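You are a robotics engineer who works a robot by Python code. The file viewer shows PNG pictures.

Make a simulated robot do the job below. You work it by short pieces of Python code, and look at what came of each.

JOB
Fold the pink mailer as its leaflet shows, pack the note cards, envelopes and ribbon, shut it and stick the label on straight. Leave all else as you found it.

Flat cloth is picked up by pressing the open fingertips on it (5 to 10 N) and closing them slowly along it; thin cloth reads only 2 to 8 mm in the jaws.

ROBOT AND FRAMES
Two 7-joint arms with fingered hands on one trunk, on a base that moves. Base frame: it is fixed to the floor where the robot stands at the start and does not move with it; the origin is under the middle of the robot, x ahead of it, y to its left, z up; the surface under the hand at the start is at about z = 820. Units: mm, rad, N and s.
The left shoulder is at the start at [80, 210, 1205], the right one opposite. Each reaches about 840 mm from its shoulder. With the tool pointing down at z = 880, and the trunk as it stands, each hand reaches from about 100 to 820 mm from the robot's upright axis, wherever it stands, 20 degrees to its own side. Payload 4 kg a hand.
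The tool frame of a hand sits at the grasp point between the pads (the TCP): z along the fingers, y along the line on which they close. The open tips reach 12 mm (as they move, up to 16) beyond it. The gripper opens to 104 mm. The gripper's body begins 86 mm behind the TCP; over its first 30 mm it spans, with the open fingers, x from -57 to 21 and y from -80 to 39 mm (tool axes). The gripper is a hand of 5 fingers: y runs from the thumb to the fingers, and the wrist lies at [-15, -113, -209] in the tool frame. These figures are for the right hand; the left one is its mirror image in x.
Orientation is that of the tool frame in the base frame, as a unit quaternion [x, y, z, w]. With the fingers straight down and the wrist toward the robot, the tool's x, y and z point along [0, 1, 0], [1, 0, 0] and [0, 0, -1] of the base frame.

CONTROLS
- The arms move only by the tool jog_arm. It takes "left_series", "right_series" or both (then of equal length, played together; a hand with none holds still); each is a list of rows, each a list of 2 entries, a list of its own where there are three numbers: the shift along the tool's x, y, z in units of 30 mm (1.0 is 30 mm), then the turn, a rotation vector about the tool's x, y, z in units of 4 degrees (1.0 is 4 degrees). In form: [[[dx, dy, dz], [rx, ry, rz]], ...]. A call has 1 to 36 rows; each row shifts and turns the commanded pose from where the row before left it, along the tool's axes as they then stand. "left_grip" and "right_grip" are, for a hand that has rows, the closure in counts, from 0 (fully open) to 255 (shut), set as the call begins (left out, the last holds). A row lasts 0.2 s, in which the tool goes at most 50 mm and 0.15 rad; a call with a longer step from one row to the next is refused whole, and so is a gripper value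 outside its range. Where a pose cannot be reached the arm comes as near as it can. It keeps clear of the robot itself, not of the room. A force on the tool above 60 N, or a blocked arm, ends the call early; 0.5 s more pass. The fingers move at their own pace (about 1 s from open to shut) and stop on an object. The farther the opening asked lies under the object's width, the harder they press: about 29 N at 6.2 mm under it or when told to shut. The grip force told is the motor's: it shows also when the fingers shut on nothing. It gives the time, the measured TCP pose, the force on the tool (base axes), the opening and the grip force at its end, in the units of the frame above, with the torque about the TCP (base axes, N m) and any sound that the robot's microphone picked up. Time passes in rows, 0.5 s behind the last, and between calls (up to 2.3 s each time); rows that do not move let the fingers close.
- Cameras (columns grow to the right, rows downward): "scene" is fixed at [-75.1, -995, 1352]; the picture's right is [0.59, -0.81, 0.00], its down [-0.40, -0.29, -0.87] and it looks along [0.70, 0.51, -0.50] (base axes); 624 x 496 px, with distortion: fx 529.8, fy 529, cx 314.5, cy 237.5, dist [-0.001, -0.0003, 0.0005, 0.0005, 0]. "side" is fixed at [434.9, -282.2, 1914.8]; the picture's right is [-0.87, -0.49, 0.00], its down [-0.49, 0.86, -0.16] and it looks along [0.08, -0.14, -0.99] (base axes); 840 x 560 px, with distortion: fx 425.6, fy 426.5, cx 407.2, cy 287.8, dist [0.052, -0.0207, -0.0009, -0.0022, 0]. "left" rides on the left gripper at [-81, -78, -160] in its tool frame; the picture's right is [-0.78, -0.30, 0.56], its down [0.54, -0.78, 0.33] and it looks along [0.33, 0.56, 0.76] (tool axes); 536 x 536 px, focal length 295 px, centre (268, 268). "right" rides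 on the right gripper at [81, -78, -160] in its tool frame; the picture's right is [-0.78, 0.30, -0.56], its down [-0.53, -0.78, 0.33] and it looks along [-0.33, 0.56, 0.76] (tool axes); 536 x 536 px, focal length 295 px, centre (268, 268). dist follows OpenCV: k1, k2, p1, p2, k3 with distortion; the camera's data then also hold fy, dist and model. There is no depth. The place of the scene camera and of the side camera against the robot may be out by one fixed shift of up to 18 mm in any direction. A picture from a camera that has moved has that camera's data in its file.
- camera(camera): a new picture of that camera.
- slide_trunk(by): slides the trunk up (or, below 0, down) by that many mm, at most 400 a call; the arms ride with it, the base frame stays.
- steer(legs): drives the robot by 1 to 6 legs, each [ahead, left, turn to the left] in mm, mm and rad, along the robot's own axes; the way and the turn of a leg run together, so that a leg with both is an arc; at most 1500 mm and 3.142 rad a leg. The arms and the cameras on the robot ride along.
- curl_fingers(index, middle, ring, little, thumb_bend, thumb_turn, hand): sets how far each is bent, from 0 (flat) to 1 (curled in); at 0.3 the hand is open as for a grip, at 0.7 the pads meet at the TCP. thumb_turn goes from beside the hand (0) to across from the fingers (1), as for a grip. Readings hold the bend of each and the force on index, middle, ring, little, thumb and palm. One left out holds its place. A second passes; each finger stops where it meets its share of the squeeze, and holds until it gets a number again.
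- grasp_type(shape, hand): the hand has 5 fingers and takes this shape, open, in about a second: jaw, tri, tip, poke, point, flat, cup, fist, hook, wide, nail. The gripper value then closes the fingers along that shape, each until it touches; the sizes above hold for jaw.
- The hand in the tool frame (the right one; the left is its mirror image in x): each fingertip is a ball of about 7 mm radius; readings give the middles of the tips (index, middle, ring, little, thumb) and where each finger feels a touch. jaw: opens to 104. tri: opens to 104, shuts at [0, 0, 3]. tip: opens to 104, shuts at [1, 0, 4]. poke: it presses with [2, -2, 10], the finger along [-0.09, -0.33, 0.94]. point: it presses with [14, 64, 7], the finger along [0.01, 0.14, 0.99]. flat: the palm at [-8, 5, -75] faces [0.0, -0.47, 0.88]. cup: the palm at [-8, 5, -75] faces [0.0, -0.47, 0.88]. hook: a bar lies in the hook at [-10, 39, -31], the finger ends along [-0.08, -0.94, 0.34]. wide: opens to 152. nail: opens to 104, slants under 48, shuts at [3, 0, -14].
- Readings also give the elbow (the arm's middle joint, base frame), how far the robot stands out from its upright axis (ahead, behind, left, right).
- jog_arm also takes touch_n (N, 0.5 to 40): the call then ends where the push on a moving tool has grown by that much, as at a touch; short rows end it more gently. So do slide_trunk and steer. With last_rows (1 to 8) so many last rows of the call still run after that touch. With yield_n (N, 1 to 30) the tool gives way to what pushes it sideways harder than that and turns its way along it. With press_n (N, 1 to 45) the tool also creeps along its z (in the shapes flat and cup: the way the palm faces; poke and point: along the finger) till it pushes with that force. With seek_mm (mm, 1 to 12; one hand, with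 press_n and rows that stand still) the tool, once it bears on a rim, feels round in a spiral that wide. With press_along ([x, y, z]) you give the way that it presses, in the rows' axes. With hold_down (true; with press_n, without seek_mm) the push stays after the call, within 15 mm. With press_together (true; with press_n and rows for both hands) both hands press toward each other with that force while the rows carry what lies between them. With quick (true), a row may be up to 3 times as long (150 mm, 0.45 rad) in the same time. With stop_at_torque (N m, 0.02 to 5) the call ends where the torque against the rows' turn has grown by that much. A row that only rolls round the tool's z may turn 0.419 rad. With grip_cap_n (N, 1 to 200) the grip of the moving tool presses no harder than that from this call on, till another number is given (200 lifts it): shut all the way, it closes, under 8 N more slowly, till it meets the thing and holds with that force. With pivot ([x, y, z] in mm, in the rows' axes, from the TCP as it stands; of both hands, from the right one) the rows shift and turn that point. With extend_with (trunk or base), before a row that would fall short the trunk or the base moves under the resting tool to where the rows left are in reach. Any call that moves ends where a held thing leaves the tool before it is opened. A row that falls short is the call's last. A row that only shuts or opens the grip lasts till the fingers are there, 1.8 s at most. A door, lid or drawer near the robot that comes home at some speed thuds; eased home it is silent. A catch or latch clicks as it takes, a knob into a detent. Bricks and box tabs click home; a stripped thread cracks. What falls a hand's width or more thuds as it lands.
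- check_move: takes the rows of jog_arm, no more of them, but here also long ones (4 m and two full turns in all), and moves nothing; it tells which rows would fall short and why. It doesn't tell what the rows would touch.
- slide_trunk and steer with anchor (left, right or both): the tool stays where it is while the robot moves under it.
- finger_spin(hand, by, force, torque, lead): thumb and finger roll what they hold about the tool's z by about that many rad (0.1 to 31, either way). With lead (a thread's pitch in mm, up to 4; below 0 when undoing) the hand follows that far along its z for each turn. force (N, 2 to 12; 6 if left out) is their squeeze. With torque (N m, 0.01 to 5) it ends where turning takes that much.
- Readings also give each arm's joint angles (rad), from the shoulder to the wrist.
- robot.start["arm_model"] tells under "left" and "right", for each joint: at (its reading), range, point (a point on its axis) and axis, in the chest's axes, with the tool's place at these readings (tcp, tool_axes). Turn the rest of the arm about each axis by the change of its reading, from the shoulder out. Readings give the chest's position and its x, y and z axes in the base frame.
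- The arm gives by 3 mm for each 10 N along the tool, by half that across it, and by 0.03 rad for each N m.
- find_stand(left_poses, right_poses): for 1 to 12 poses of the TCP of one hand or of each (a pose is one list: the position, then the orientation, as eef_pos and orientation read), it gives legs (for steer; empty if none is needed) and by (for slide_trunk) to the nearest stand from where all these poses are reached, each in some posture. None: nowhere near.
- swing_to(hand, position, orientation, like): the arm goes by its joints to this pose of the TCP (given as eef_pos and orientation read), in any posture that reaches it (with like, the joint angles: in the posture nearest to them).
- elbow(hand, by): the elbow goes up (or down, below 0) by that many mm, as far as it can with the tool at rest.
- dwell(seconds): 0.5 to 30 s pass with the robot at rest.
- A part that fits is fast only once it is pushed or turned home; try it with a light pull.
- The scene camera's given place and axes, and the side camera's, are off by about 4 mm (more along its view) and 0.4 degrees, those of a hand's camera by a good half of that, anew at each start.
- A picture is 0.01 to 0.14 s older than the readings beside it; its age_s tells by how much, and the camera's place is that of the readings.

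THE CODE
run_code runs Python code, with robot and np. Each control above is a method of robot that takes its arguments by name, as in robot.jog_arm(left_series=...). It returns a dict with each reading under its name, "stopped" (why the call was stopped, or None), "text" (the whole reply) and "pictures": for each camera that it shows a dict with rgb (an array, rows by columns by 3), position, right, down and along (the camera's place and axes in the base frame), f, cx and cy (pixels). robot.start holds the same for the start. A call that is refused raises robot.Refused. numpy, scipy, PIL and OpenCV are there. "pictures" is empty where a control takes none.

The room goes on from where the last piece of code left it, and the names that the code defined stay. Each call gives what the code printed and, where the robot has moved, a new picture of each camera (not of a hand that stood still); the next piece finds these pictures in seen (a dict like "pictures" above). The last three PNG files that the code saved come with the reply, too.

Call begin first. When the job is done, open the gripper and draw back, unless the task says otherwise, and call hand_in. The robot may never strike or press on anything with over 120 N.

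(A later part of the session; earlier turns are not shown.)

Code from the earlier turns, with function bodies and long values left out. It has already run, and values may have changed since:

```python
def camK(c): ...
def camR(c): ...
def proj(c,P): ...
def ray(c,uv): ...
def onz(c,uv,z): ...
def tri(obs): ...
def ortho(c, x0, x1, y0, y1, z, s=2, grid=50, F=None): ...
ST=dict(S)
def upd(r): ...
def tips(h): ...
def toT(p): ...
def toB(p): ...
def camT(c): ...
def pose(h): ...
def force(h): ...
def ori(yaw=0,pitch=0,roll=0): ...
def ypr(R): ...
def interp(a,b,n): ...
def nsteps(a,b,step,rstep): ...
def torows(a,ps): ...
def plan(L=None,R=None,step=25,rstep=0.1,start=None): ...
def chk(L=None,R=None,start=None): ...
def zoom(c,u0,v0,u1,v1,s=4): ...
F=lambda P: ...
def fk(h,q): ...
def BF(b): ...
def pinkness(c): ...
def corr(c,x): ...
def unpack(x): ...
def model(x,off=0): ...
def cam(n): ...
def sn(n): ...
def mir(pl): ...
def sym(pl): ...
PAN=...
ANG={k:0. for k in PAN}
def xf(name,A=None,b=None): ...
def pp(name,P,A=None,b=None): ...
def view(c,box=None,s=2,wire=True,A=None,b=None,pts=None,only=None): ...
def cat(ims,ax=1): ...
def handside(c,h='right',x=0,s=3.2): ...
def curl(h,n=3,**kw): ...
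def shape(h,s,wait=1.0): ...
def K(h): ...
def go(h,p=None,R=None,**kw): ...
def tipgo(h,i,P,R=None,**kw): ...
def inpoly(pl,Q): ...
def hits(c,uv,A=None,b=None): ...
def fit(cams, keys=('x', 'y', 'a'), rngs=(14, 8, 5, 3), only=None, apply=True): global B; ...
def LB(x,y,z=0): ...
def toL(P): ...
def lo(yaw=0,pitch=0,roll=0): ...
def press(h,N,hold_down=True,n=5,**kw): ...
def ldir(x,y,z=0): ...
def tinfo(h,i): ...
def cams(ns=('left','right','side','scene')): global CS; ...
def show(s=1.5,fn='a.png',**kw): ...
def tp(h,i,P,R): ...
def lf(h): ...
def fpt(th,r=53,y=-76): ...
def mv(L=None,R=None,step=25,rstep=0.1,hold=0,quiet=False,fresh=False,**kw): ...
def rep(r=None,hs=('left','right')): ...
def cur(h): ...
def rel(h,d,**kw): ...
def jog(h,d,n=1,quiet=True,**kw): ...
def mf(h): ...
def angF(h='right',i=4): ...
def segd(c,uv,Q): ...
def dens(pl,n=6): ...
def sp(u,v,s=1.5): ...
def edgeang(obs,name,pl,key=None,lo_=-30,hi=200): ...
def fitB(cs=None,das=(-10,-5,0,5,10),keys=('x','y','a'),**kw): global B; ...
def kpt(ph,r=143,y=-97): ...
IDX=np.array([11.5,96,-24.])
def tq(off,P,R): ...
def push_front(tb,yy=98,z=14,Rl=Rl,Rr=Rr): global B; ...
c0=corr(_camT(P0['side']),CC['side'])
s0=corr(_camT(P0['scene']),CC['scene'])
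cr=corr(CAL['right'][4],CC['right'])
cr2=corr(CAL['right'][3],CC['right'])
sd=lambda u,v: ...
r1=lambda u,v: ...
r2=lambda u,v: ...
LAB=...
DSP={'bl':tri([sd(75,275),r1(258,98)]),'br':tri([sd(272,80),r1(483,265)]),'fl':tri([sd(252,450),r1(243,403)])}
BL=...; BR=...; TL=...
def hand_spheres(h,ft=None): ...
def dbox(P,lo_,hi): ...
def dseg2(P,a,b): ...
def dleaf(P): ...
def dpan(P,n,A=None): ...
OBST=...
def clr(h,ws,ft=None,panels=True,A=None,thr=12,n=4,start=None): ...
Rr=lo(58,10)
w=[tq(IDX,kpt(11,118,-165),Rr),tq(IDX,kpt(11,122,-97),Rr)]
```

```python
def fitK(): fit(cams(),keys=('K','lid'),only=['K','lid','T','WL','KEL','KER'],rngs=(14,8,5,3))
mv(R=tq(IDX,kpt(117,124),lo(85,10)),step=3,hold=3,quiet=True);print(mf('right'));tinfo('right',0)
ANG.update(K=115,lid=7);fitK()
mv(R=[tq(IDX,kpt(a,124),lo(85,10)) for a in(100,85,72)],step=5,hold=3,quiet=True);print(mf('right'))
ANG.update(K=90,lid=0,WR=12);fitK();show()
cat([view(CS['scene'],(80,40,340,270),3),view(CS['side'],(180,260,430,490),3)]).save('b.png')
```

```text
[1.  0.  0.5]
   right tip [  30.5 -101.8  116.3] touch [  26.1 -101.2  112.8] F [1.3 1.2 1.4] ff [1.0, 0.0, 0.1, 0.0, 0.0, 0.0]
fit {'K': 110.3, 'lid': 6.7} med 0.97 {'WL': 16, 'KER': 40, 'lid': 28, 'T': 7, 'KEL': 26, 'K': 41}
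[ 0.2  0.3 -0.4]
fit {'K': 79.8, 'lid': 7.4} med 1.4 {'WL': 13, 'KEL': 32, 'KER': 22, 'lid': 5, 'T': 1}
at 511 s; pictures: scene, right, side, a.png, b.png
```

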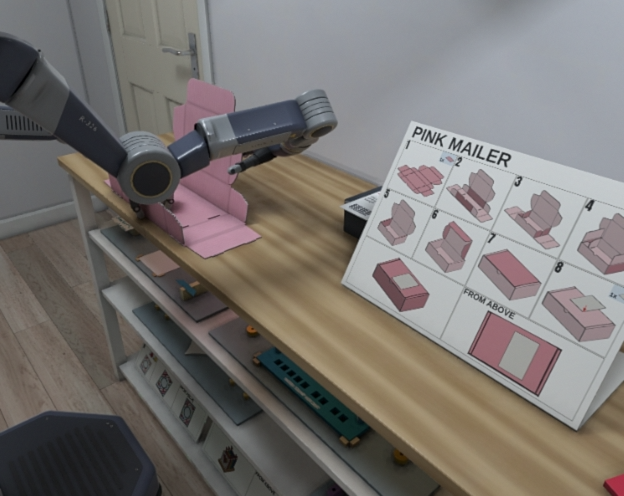

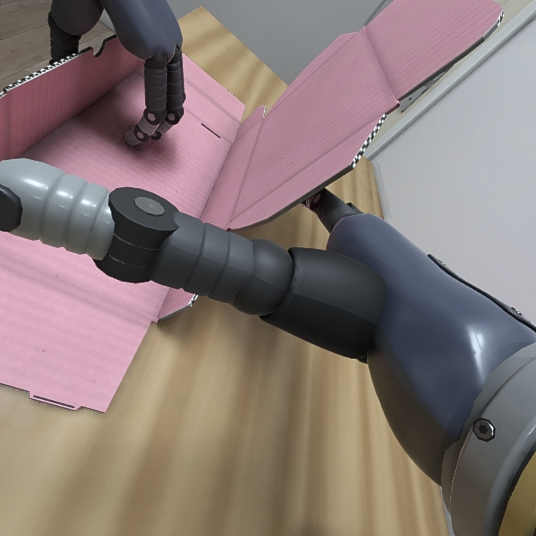

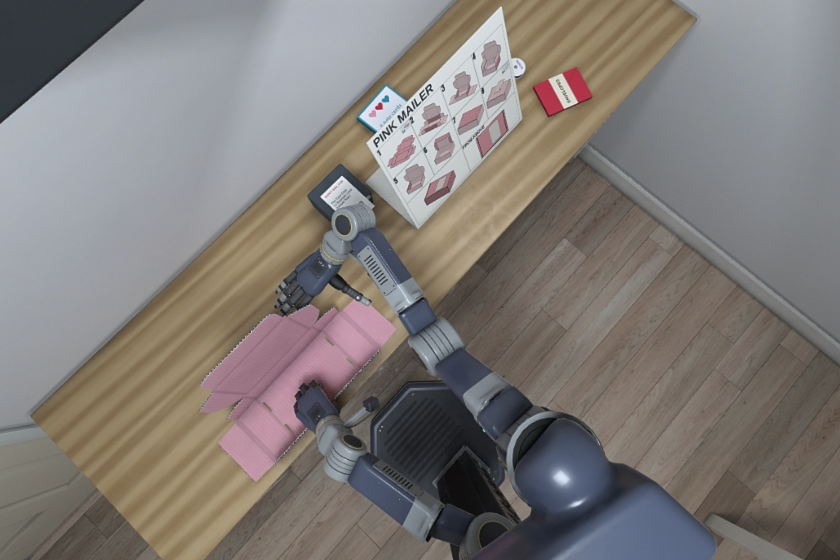

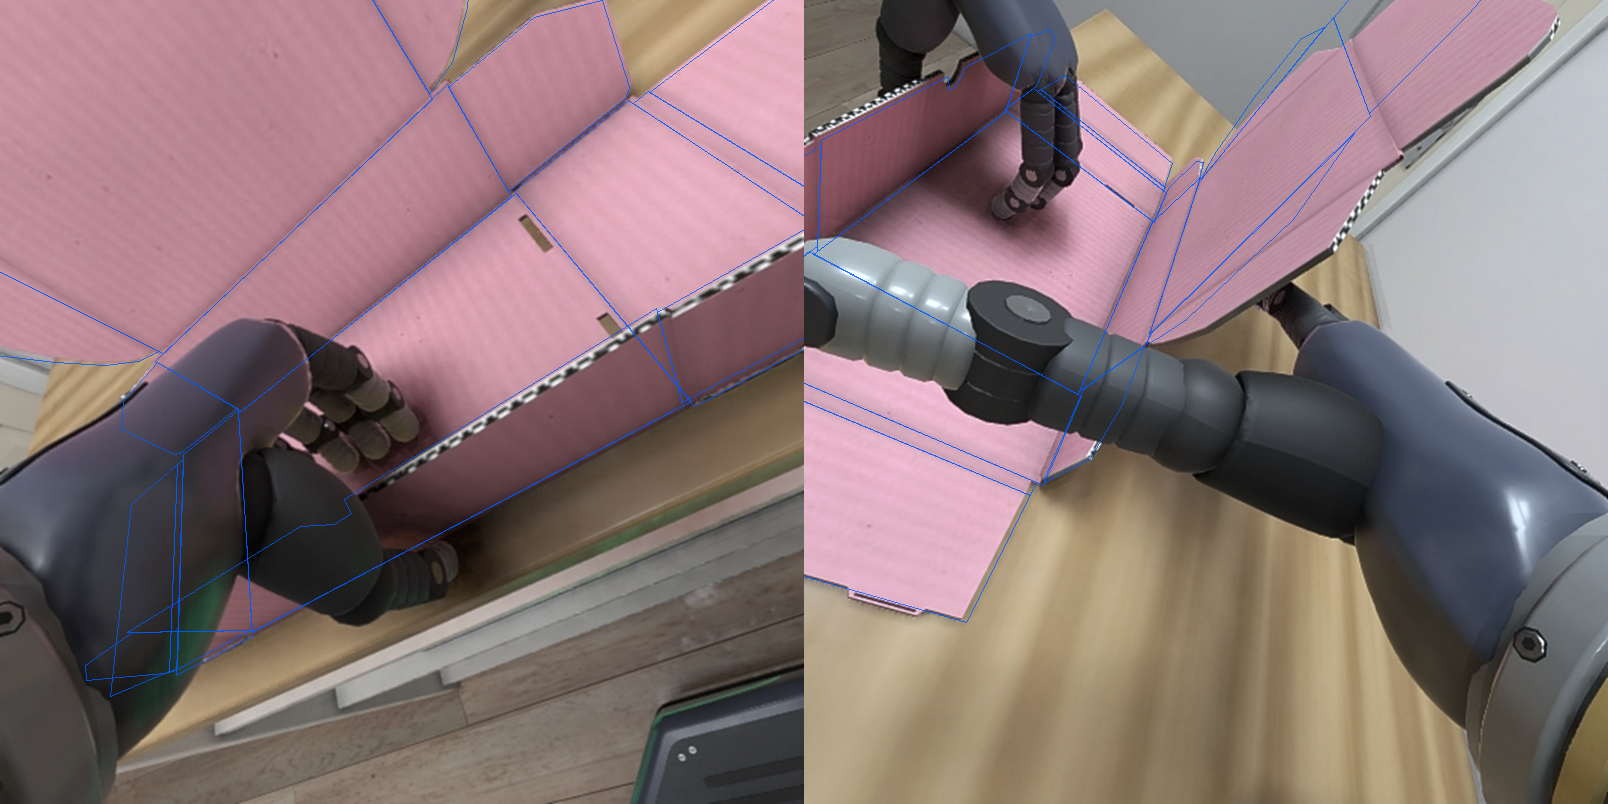

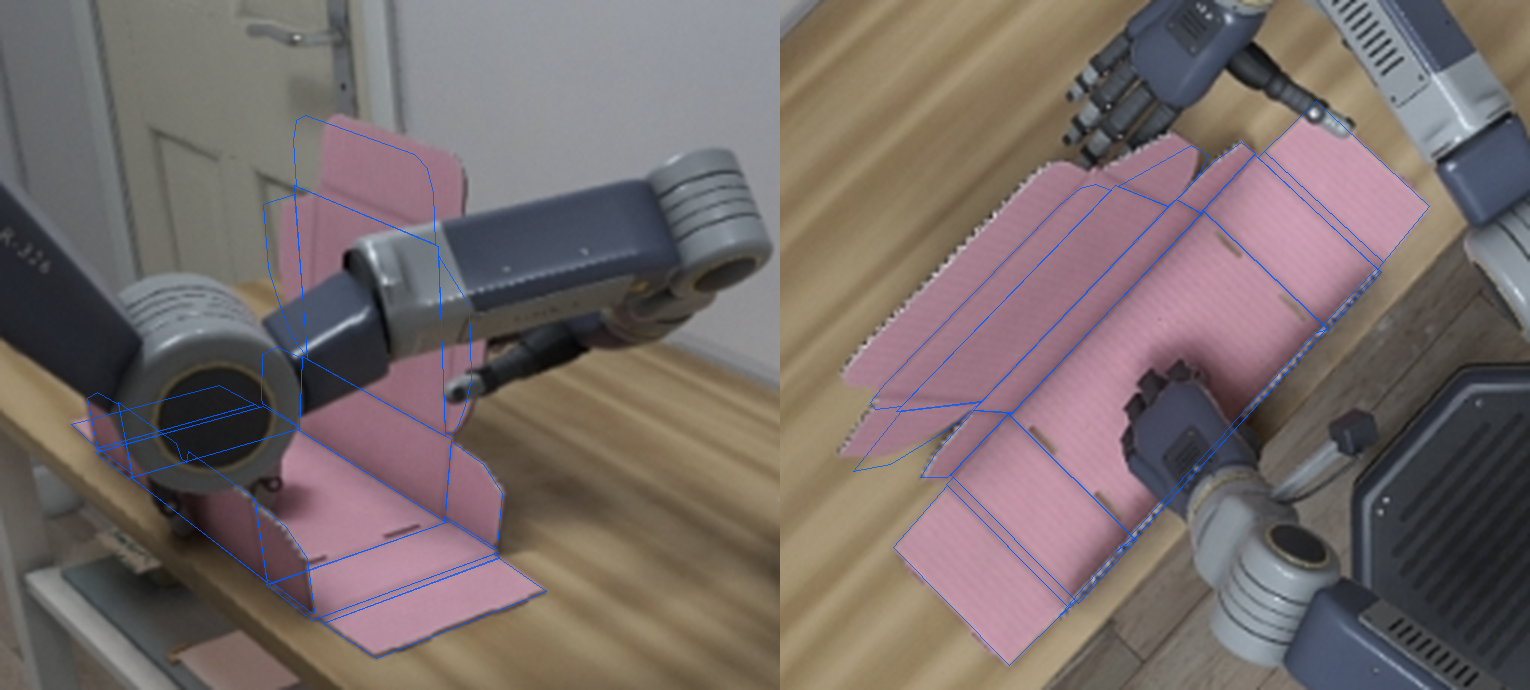

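```python
mv(R=[tq(IDX,kpt(a,124),lo(85,10)) for a in(90,105,117,126)],step=5,hold=3,quiet=True);print(mf('right'));tinfo('right',0)
ANG.update(K=118,lid=7,WR=15);fitK()
ph=126
if ANG['K']<119.5:
    ph+=min(121-ANG['K'],6);mv(R=tq(IDX,kpt(ph,124),lo(85,10)),step=3,hold=3,quiet=True);ANG['K']=120.5;fitK()
clr('left',pose('left'),thr=25)
show(fn='c.png')
mv(R=[tq(IDX,kpt(a,124),lo(85,10)) for a in(110,95,78)],step=5,hold=3,quiet=True);print(mf('right'))
ANG.update(K=90,lid=0,WR=12);fitK();show()
cat([view(CS['scene'],(80,40,340,270),3),view(CS['side'],(180,260,430,490),3)]).save('b.png')
```

```text
[ 1.3 -0.2  0.6]
   right tip [ -3.4 -92.1 117.1] touch [ -7.8 -92.7 114.4] F [ 1.2 -0.2  1.2] ff [1.1, 0.0, 0.0, 0.0, 0.1, 0.0]
fit {'K': 117.6, 'lid': 6.7} med 0.83 {'KER': 31, 'lid': 40, 'T': 17, 'WL': 28, 'K': 45, 'KEL': 15}
fit {'K': 126.2, 'lid': 5.4} med 1.37 {'KER': 3, 'K': 73, 'lid': 51, 'T': 11, 'WL': 11, 'KEL': 27}
  clr left {'table': (2.1, 'th', 0), 'base': (1.5, 'f0', 0), 'F': (1.6, 'th', 0), 'lid': (0.5, 'palm', 0), 'T': (9.4, 'flange', 0)}
[0.1 0.  0. ]
fit {'K': 95.8, 'lid': 0.8} med 0.51 {'WL': 66, 'KER': 34, 'lid': 12, 'T': 70, 'KEL': 5}
at 527 s; pictures: scene, right, side, c.png, a.png, b.png
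```

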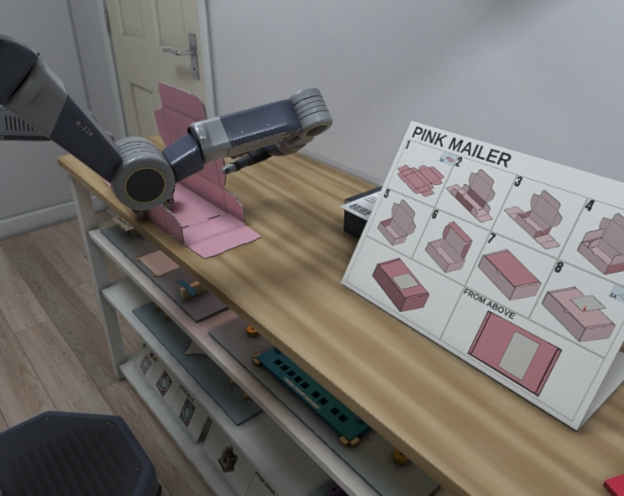

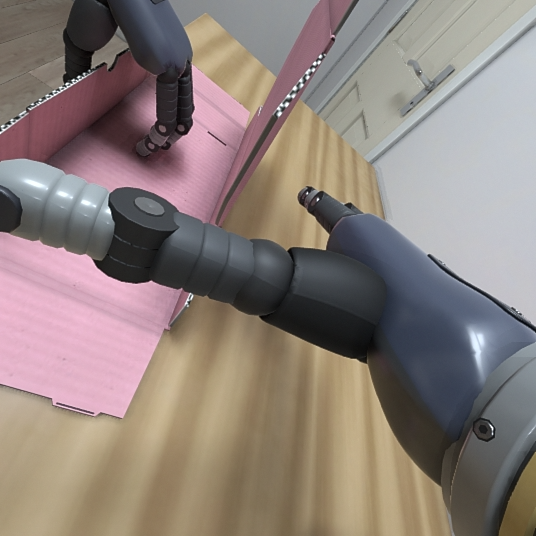

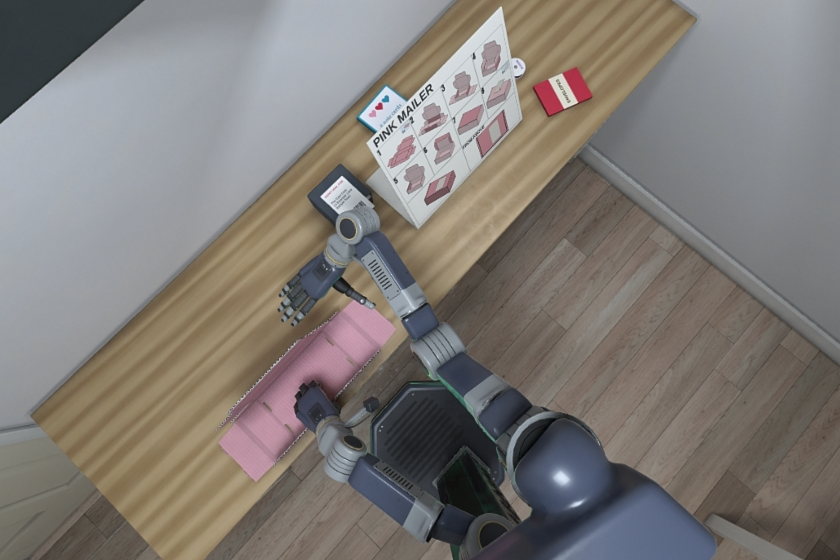

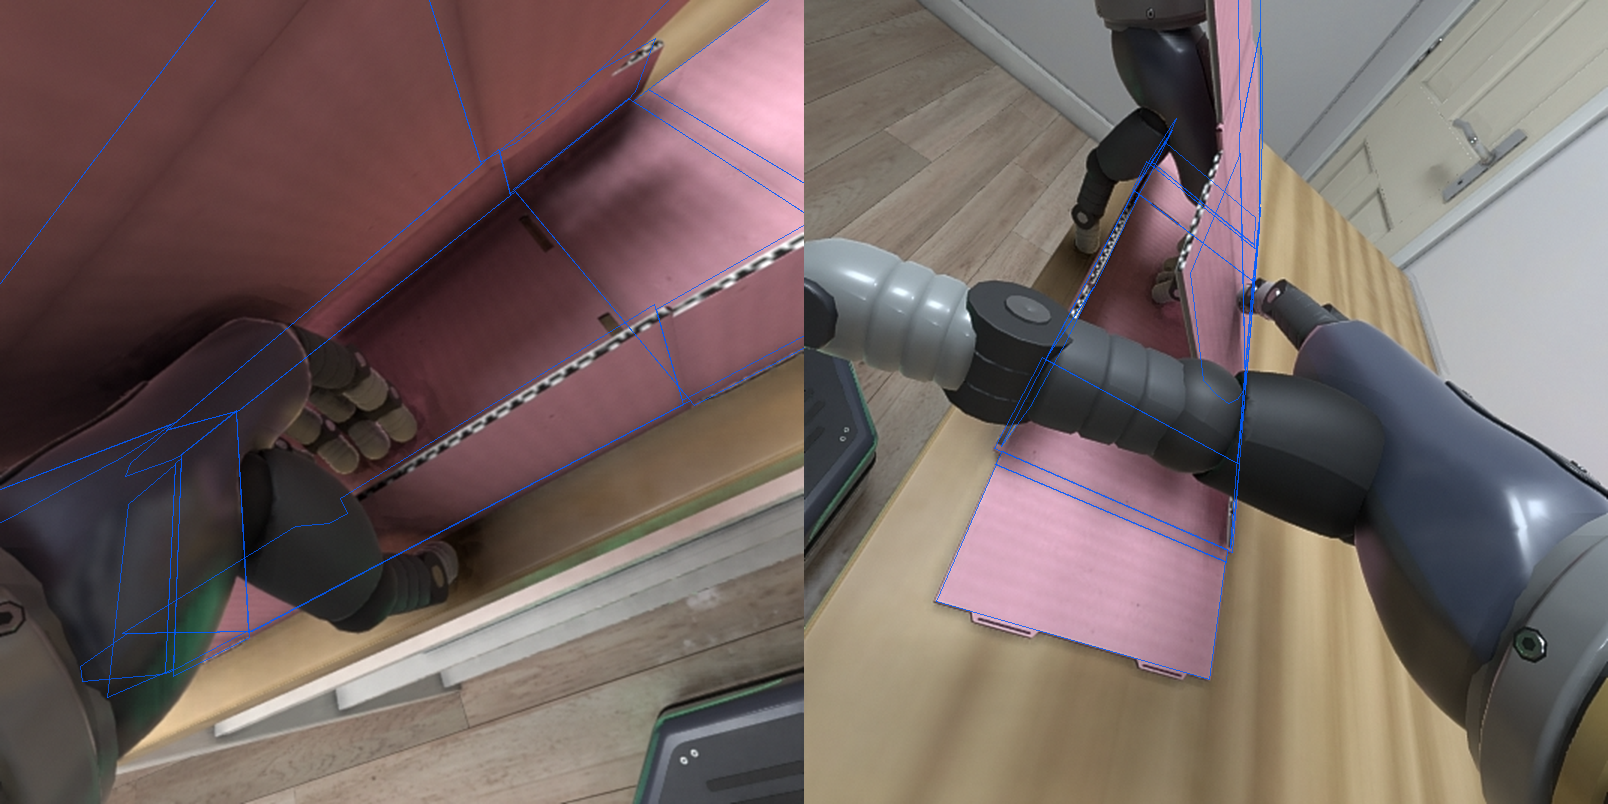

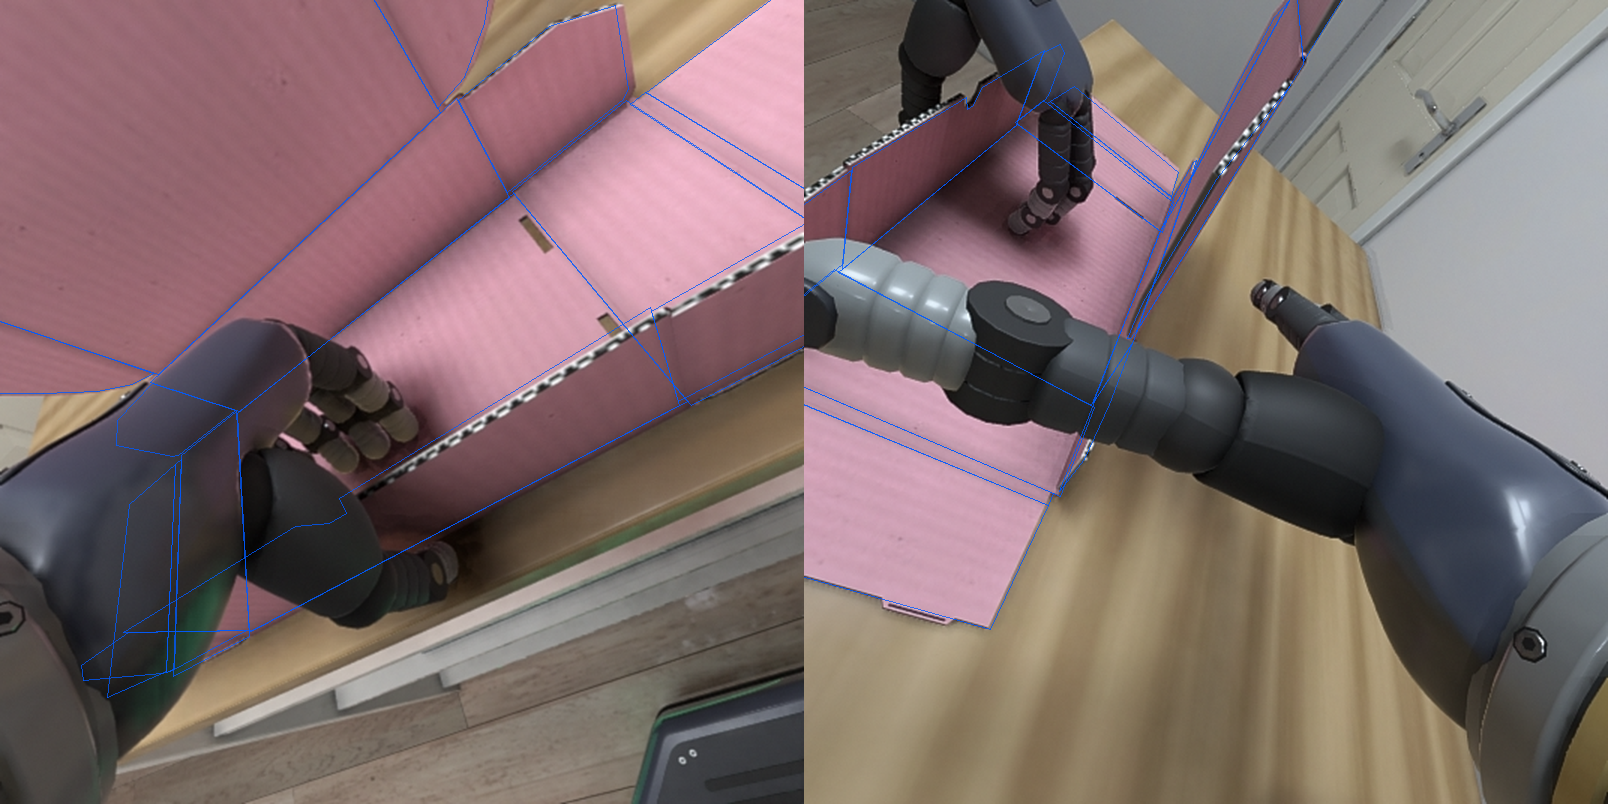

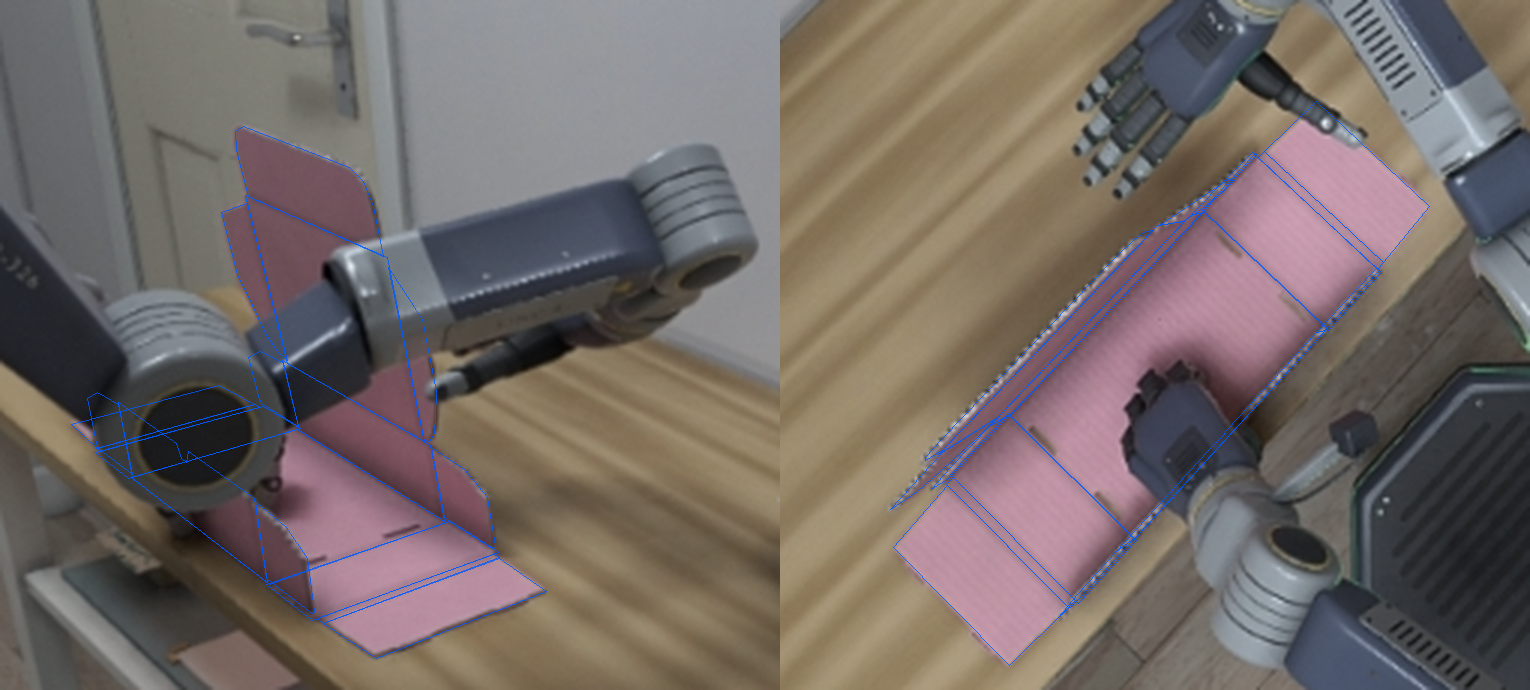

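```python
def clr2(h,ws,ft=None,start=None,n=4,other=None):
    o='left' if h=='right' else 'right';nm2,C2,r2=hand_spheres(o);p2,R2=other or pose(o);P2=p2+C2@R2.T
    nm,C,r_=hand_spheres(h,ft);ws=[ws] if isinstance(ws,tuple) else ws;a=start;best=(1e9,)
    for i,w in enumerate(ws):
        for p,R in (interp(a,w,n) if a is not None else [w]):
            d=np.linalg.norm((p+C@R.T)[:,None]-P2[None],axis=2)-r_[:,None]-r2[None];j,k=np.unravel_index(np.argmin(d),d.shape)
            if d[j,k]<best[0]: best=(round(float(d[j,k]),1),nm[j],nm2[k],i)
        a=w
    print('  hands',best)
rel('right',ldir(0,-90,0),quiet=True)
curl('right',index=0.0,middle=1,ring=1,little=1,n=4);print(ST['right_fingertips'])
def ear(n,a,r=48,z=36):
    s=1 if n[-1]=='L' else -1; f=1 if n[0]=='K' else -1
    return pp(n,[f*(72+z),s*(110+r),-8.5],{n:a})
ys={-10:100,0:100,30:95,60:88,90:80,110:76,126:72}
for a,y in ys.items():
    w=tq(IDX,ear('KER',a),lo(y,-3));print(a,toL(ear('KER',a)));clr('right',w,A={'KER':max(a,0)});clr2('right',w)
```

```text
[[11.8, 97.2, -24.8], [-10.0, -6.6, -57.2], [-25.1, -11.5, -61.4], [-31.2, -19.5, -48.0], [107.2, -46.7, -89.9]]
-10 [  84.97 -155.79   39.01]
  clr right {'KER': (7.8, 'f0', 0)}
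  hands (153.5, 'f0', 'f0', 0)
0 [  76.8  -158.     38.18]
  clr right {'KER': (-0.4, 'f0', 0)}
  hands (151.0, 'f0', 'f0', 0)
30 [  51.8  -155.82   35.63]
  clr right {'KER': (-0.9, 'f0', 0)}
  hands (137.8, 'f0', 'f0', 0)
60 [  31.22 -141.36   33.53]
  clr right {'KER': (-1.2, 'f0', 0)}
  hands (117.1, 'f0', 'f0', 0)
90 [  20.6  -118.5    32.45]
  clr right {'KER': (-1.3, 'f0', 0)}
  hands (92.2, 'f0', 'f0', 0)
110 [  20.58 -101.57   32.44]
  clr right {'KER': (-1.2, 'f0', 0)}
  hands (76.1, 'f0', 'f0', 0)
126 [ 24.75 -88.66  32.87]
  clr right {'KER': (-1.1, 'f0', 0), 'WR': (8.4, 'palm', 0)}
  hands (65.8, 'f0', 'f0', 0)
at 533 s; pictures: scene, right, side
```

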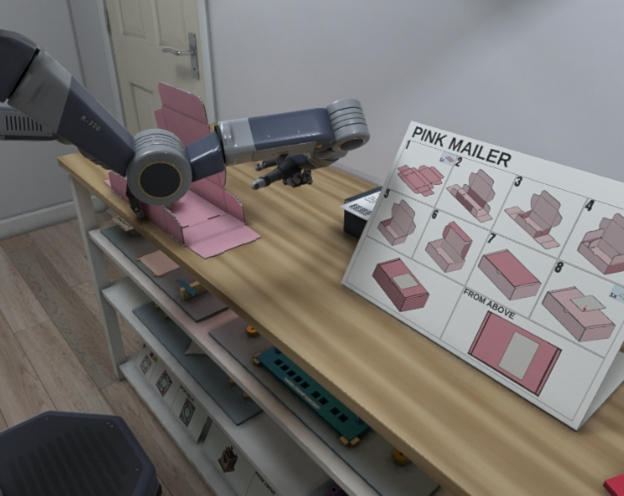

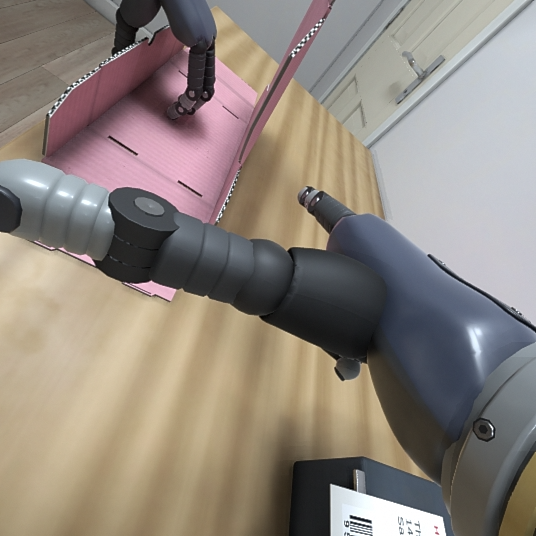

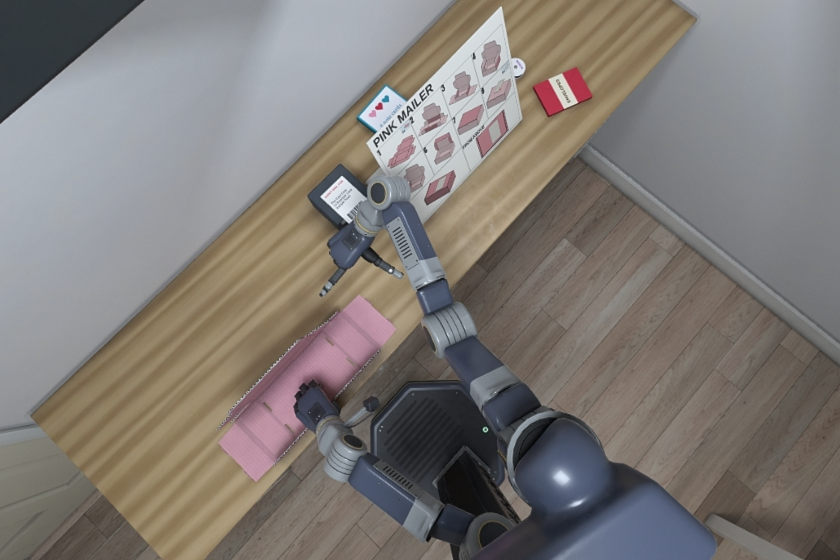

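```python
w=[tq(IDX,ear('KER',-15)+[0,0,50],lo(95,-3)),tq(IDX,ear('KER',-15),lo(98,-3))]
clr('right',w,start=pose('right'),thr=25)
mv(R=w,step=12,quiet=True)
for a,y in [(10,98),(30,95),(60,88),(90,80),(108,76)]:
    r=mv(R=tq(IDX,ear('KER',a),lo(y,-3)),step=4,hold=2,quiet=True,touch_n=5);print(a,mf('right'));tinfo('right',0)
    if r['stopped']: break
ANG['KER']=a;cams();show()
```

```text
clr right {'KER': (11.7, 'f0', 1)}
10 [ 0.9 -0.1 -0.1]
   right tip [  67.4 -162.7   36.3] touch [  61.  -155.8   33.8] F [-0.1 -0.3  0.7] ff [0.5, 0.1, 0.0, 0.0, 0.0, 0.0]
  right p [ 185.  -215.6   16.9] ypr [96.8 -2.8  0.1] F [ 1.4 -0.5  0.2] w 168.6 ff [1.3, 0.0, 0.1, 0.0, 0.1, 0.0]
  STOPPED: stopped in row 4 (right hand): the force on the tool changed by as much as was asked; the 
30 [ 0.9 -0.1 -0.1]
   right tip [  59.9 -150.9   44.9] touch [  54.4 -144.1   45.9] F [ 1.3 -0.5  0.2] ff [1.3, 0.0, 0.1, 0.0, 0.1, 0.0]
at 539 s; pictures: scene, right, side, a.png
```

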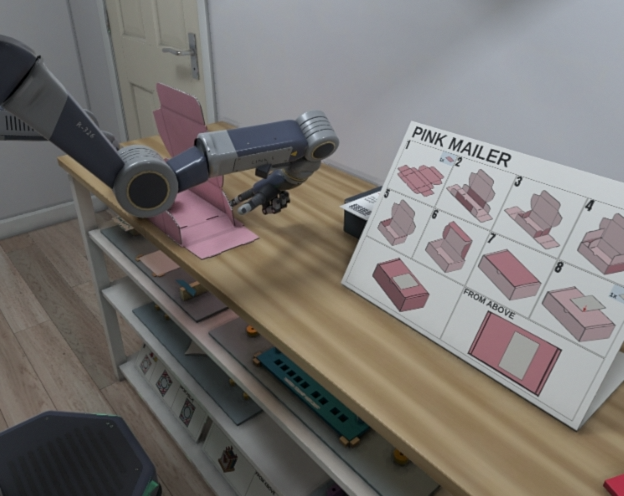

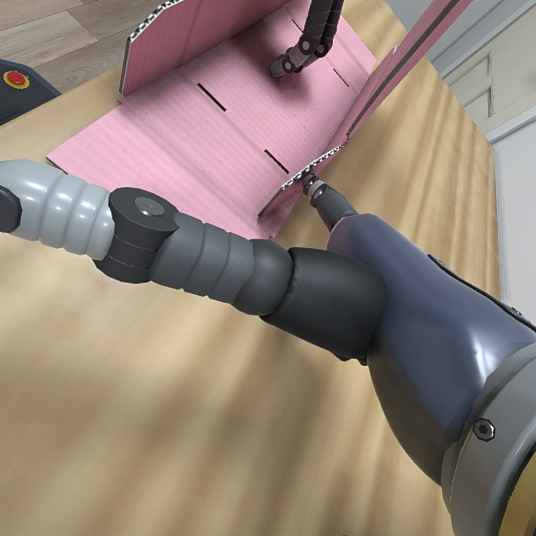

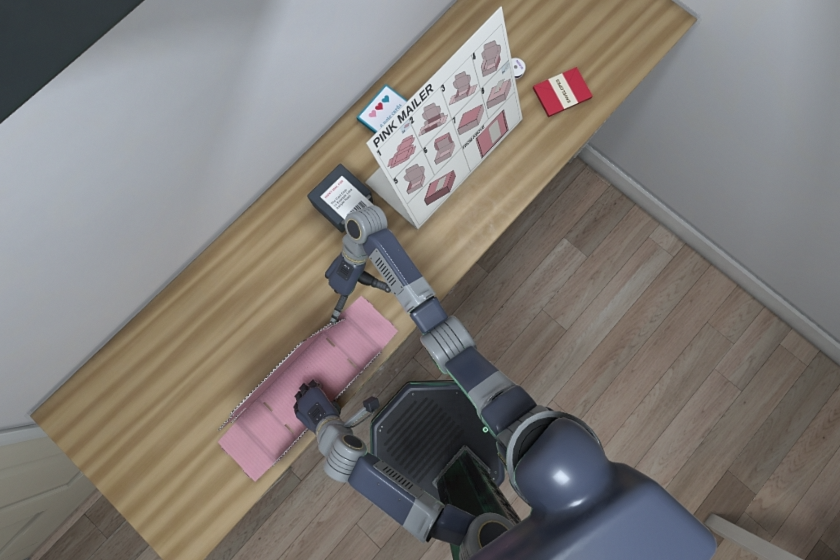

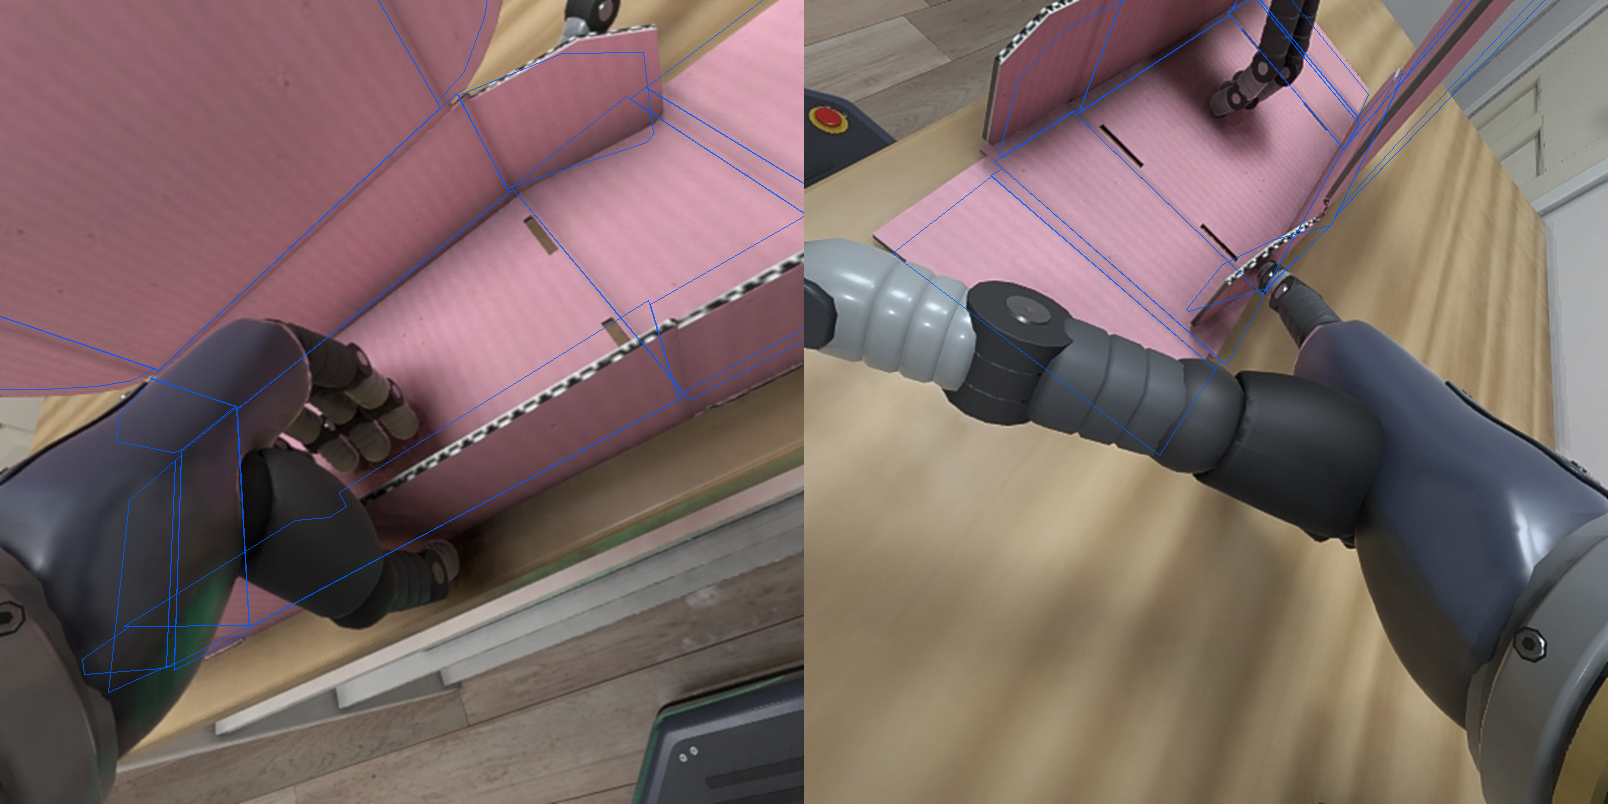

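```python
mv(R=tq(IDX,ear('KER',-12,58,30),lo(98,-10)),step=6,hold=2,quiet=True)
ANG['KER']=0;cams();fit(list(CS.values()),only=['SR','IR','SL','IL','F','FEL','FER']);fit(list(CS.values()),keys=('K','lid','KER'),only=['K','lid','T','WL','KEL','KER'],rngs=(10,5,3))
w=tq(IDX,ear('KER',-8,57,17),lo(98,-12));clr('right',w)
mv(R=w,step=6,quiet=True)
for a,y in [(10,98),(20,98),(30,95),(45,92),(60,88),(75,84),(90,80)]:
    r=mv(R=tq(IDX,ear('KER',a,57,18),lo(y,-12)),step=3,hold=2,quiet=True);print(a,mf('right'));tinfo('right',0)
    if np.linalg.norm(mf('right'))>4: break
ANG['KER']=a;cams();show()
```

```text
fit {'x': 94.1, 'y': 36.2, 'a': -0.3} med 1.02 {'IR': 123, 'SL': 30, 'F': 17, 'IL': 61, 'SR': 13, 'FEL': 26, 'FER': 11}
fit {'K': 94.0, 'lid': 2.9, 'KER': 4.2} med 0.64 {'WL': 37, 'KER': 31, 'K': 8, 'lid': 6, 'T': 68, 'KEL': 1}
  clr right {'KER': (11.8, 'f0', 0)}
10 [ 0.4 -0.2  0. ]
   right tip [  68.6 -172.5   18.4] touch [  57.5 -153.9   27.6] F [ 0.4  1.1 -0.3] ff [0.3, 0.1, 0.0, 0.1, 0.0, 0.0]
20 [ 0.5 -0.4 -0.2]
   right tip [  54.3 -163.2   22.6] touch [  48.4 -155.9   20.9] F [ 1.6 -0.1  0.1] ff [1.6, 0.1, 0.0, 0.0, 0.0, 0.0]
30 [ 0.3 -0.9  0.1]
   right tip [  47.6 -161.3   22.2] touch [  41.8 -154.8   22.7] F [ 0.6 -0.4 -0.6] ff [0.8, 0.1, 0.1, 0.0, 0.1, 0.0]
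45 [ 0.1 -0.2 -0.1]
   right tip [  33.9 -157.9   19.2] touch [  28.3 -150.9   17.9] F [0.5 0.  0.6] ff [0.7, 0.1, 0.0, 0.0, 0.1, 0.1]
60 [ 0.7 -0.5 -0. ]
   right tip [  17.1 -141.3   24.2] touch [  10.5 -134.2   24.1] F [ 0.  -0.2 -0.5] ff [0.7, 0.0, 0.1, 0.1, 0.1, 0.1]
75 [ 0.4 -0.7  0.2]
   right tip [  11.4 -126.9   23.6] touch [   6.7 -119.8   24.5] F [ 0.1 -0.9  0.2] ff [0.6, 0.1, 0.0, 0.0, 0.0, 0.0]
90 [-0.3 -0.3  0.1]
   right tip [   1.2 -121.4   14.4] touch [   4.4 -112.9   12.8] F [ 0.2  0.1 -0.1] ff [0.5, 0.0, 0.0, 0.0, 0.0, 0.0]
at 559 s; pictures: scene, right, side, a.png
```

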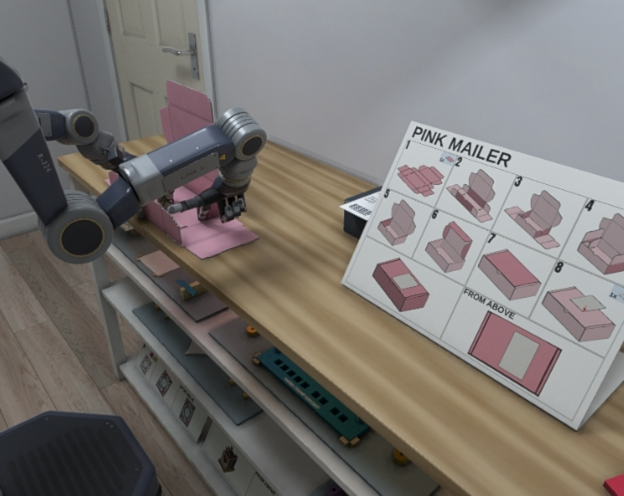

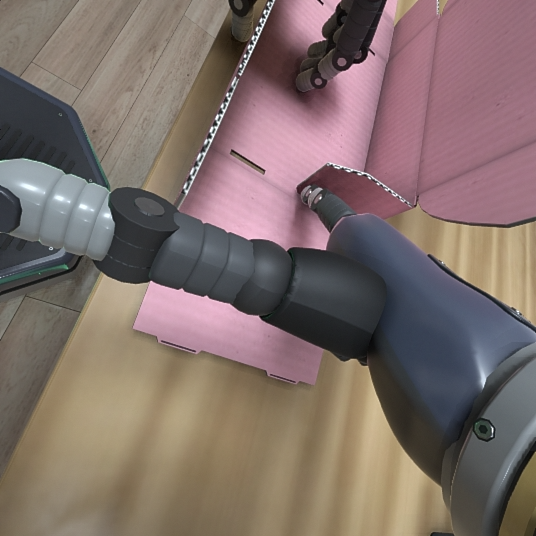

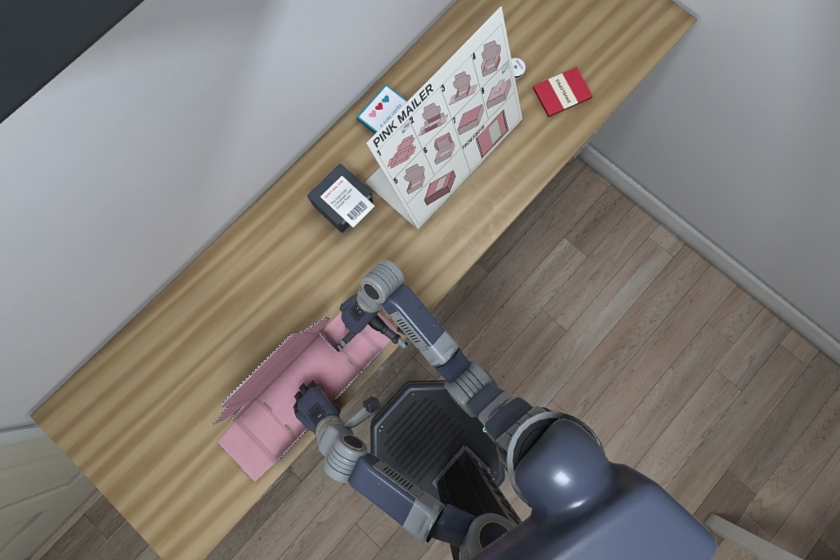

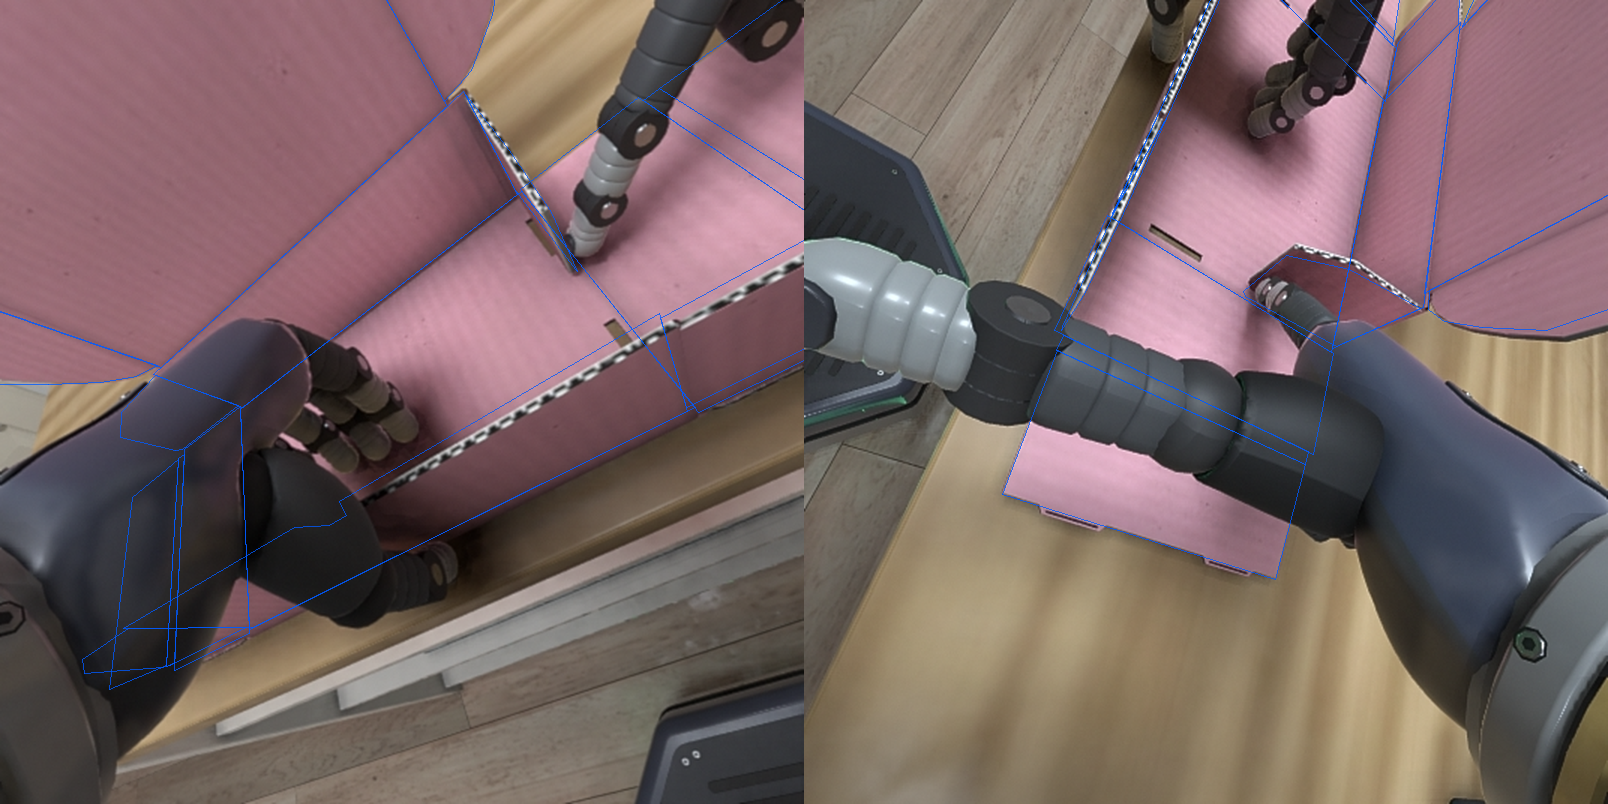

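```python
mv(R=[tq(IDX,ear('KER',88,44,22),lo(80,-12))],step=3,hold=2,quiet=True);tinfo('right',0)
mv(R=[tq(IDX,ear('KER',a,44,22),lo(y,-12)) for a,y in((105,77),(116,74),(126,72))],step=3,hold=3,quiet=True);print(mf('right'));tinfo('right',0)
ANG['KER']=126;cams();show(fn='b.png')
mv(R=[tq(IDX,ear('KER',a,44,22),lo(y,-12)) for a,y in((105,77),(85,80),(65,80))],step=4,hold=3,quiet=True)
ANG['KER']=95;cams();show()
```

```text
right tip [  18.6 -120.1   24.4] touch [  15.6 -112.7   21.4] F [0.9 0.  0.3] ff [0.3, 0.1, 0.1, 0.0, 0.0, 0.1]
[-0.5 -0.5  0.1]
   right tip [ 19.  -91.4  21.9] touch [ 23.4 -84.6  19.1] F [ 0.3 -0.8 -1.4] ff [0.6, 0.0, 0.1, 0.1, 0.1, 0.0]
at 569 s; pictures: scene, right, side, b.png, a.png
```

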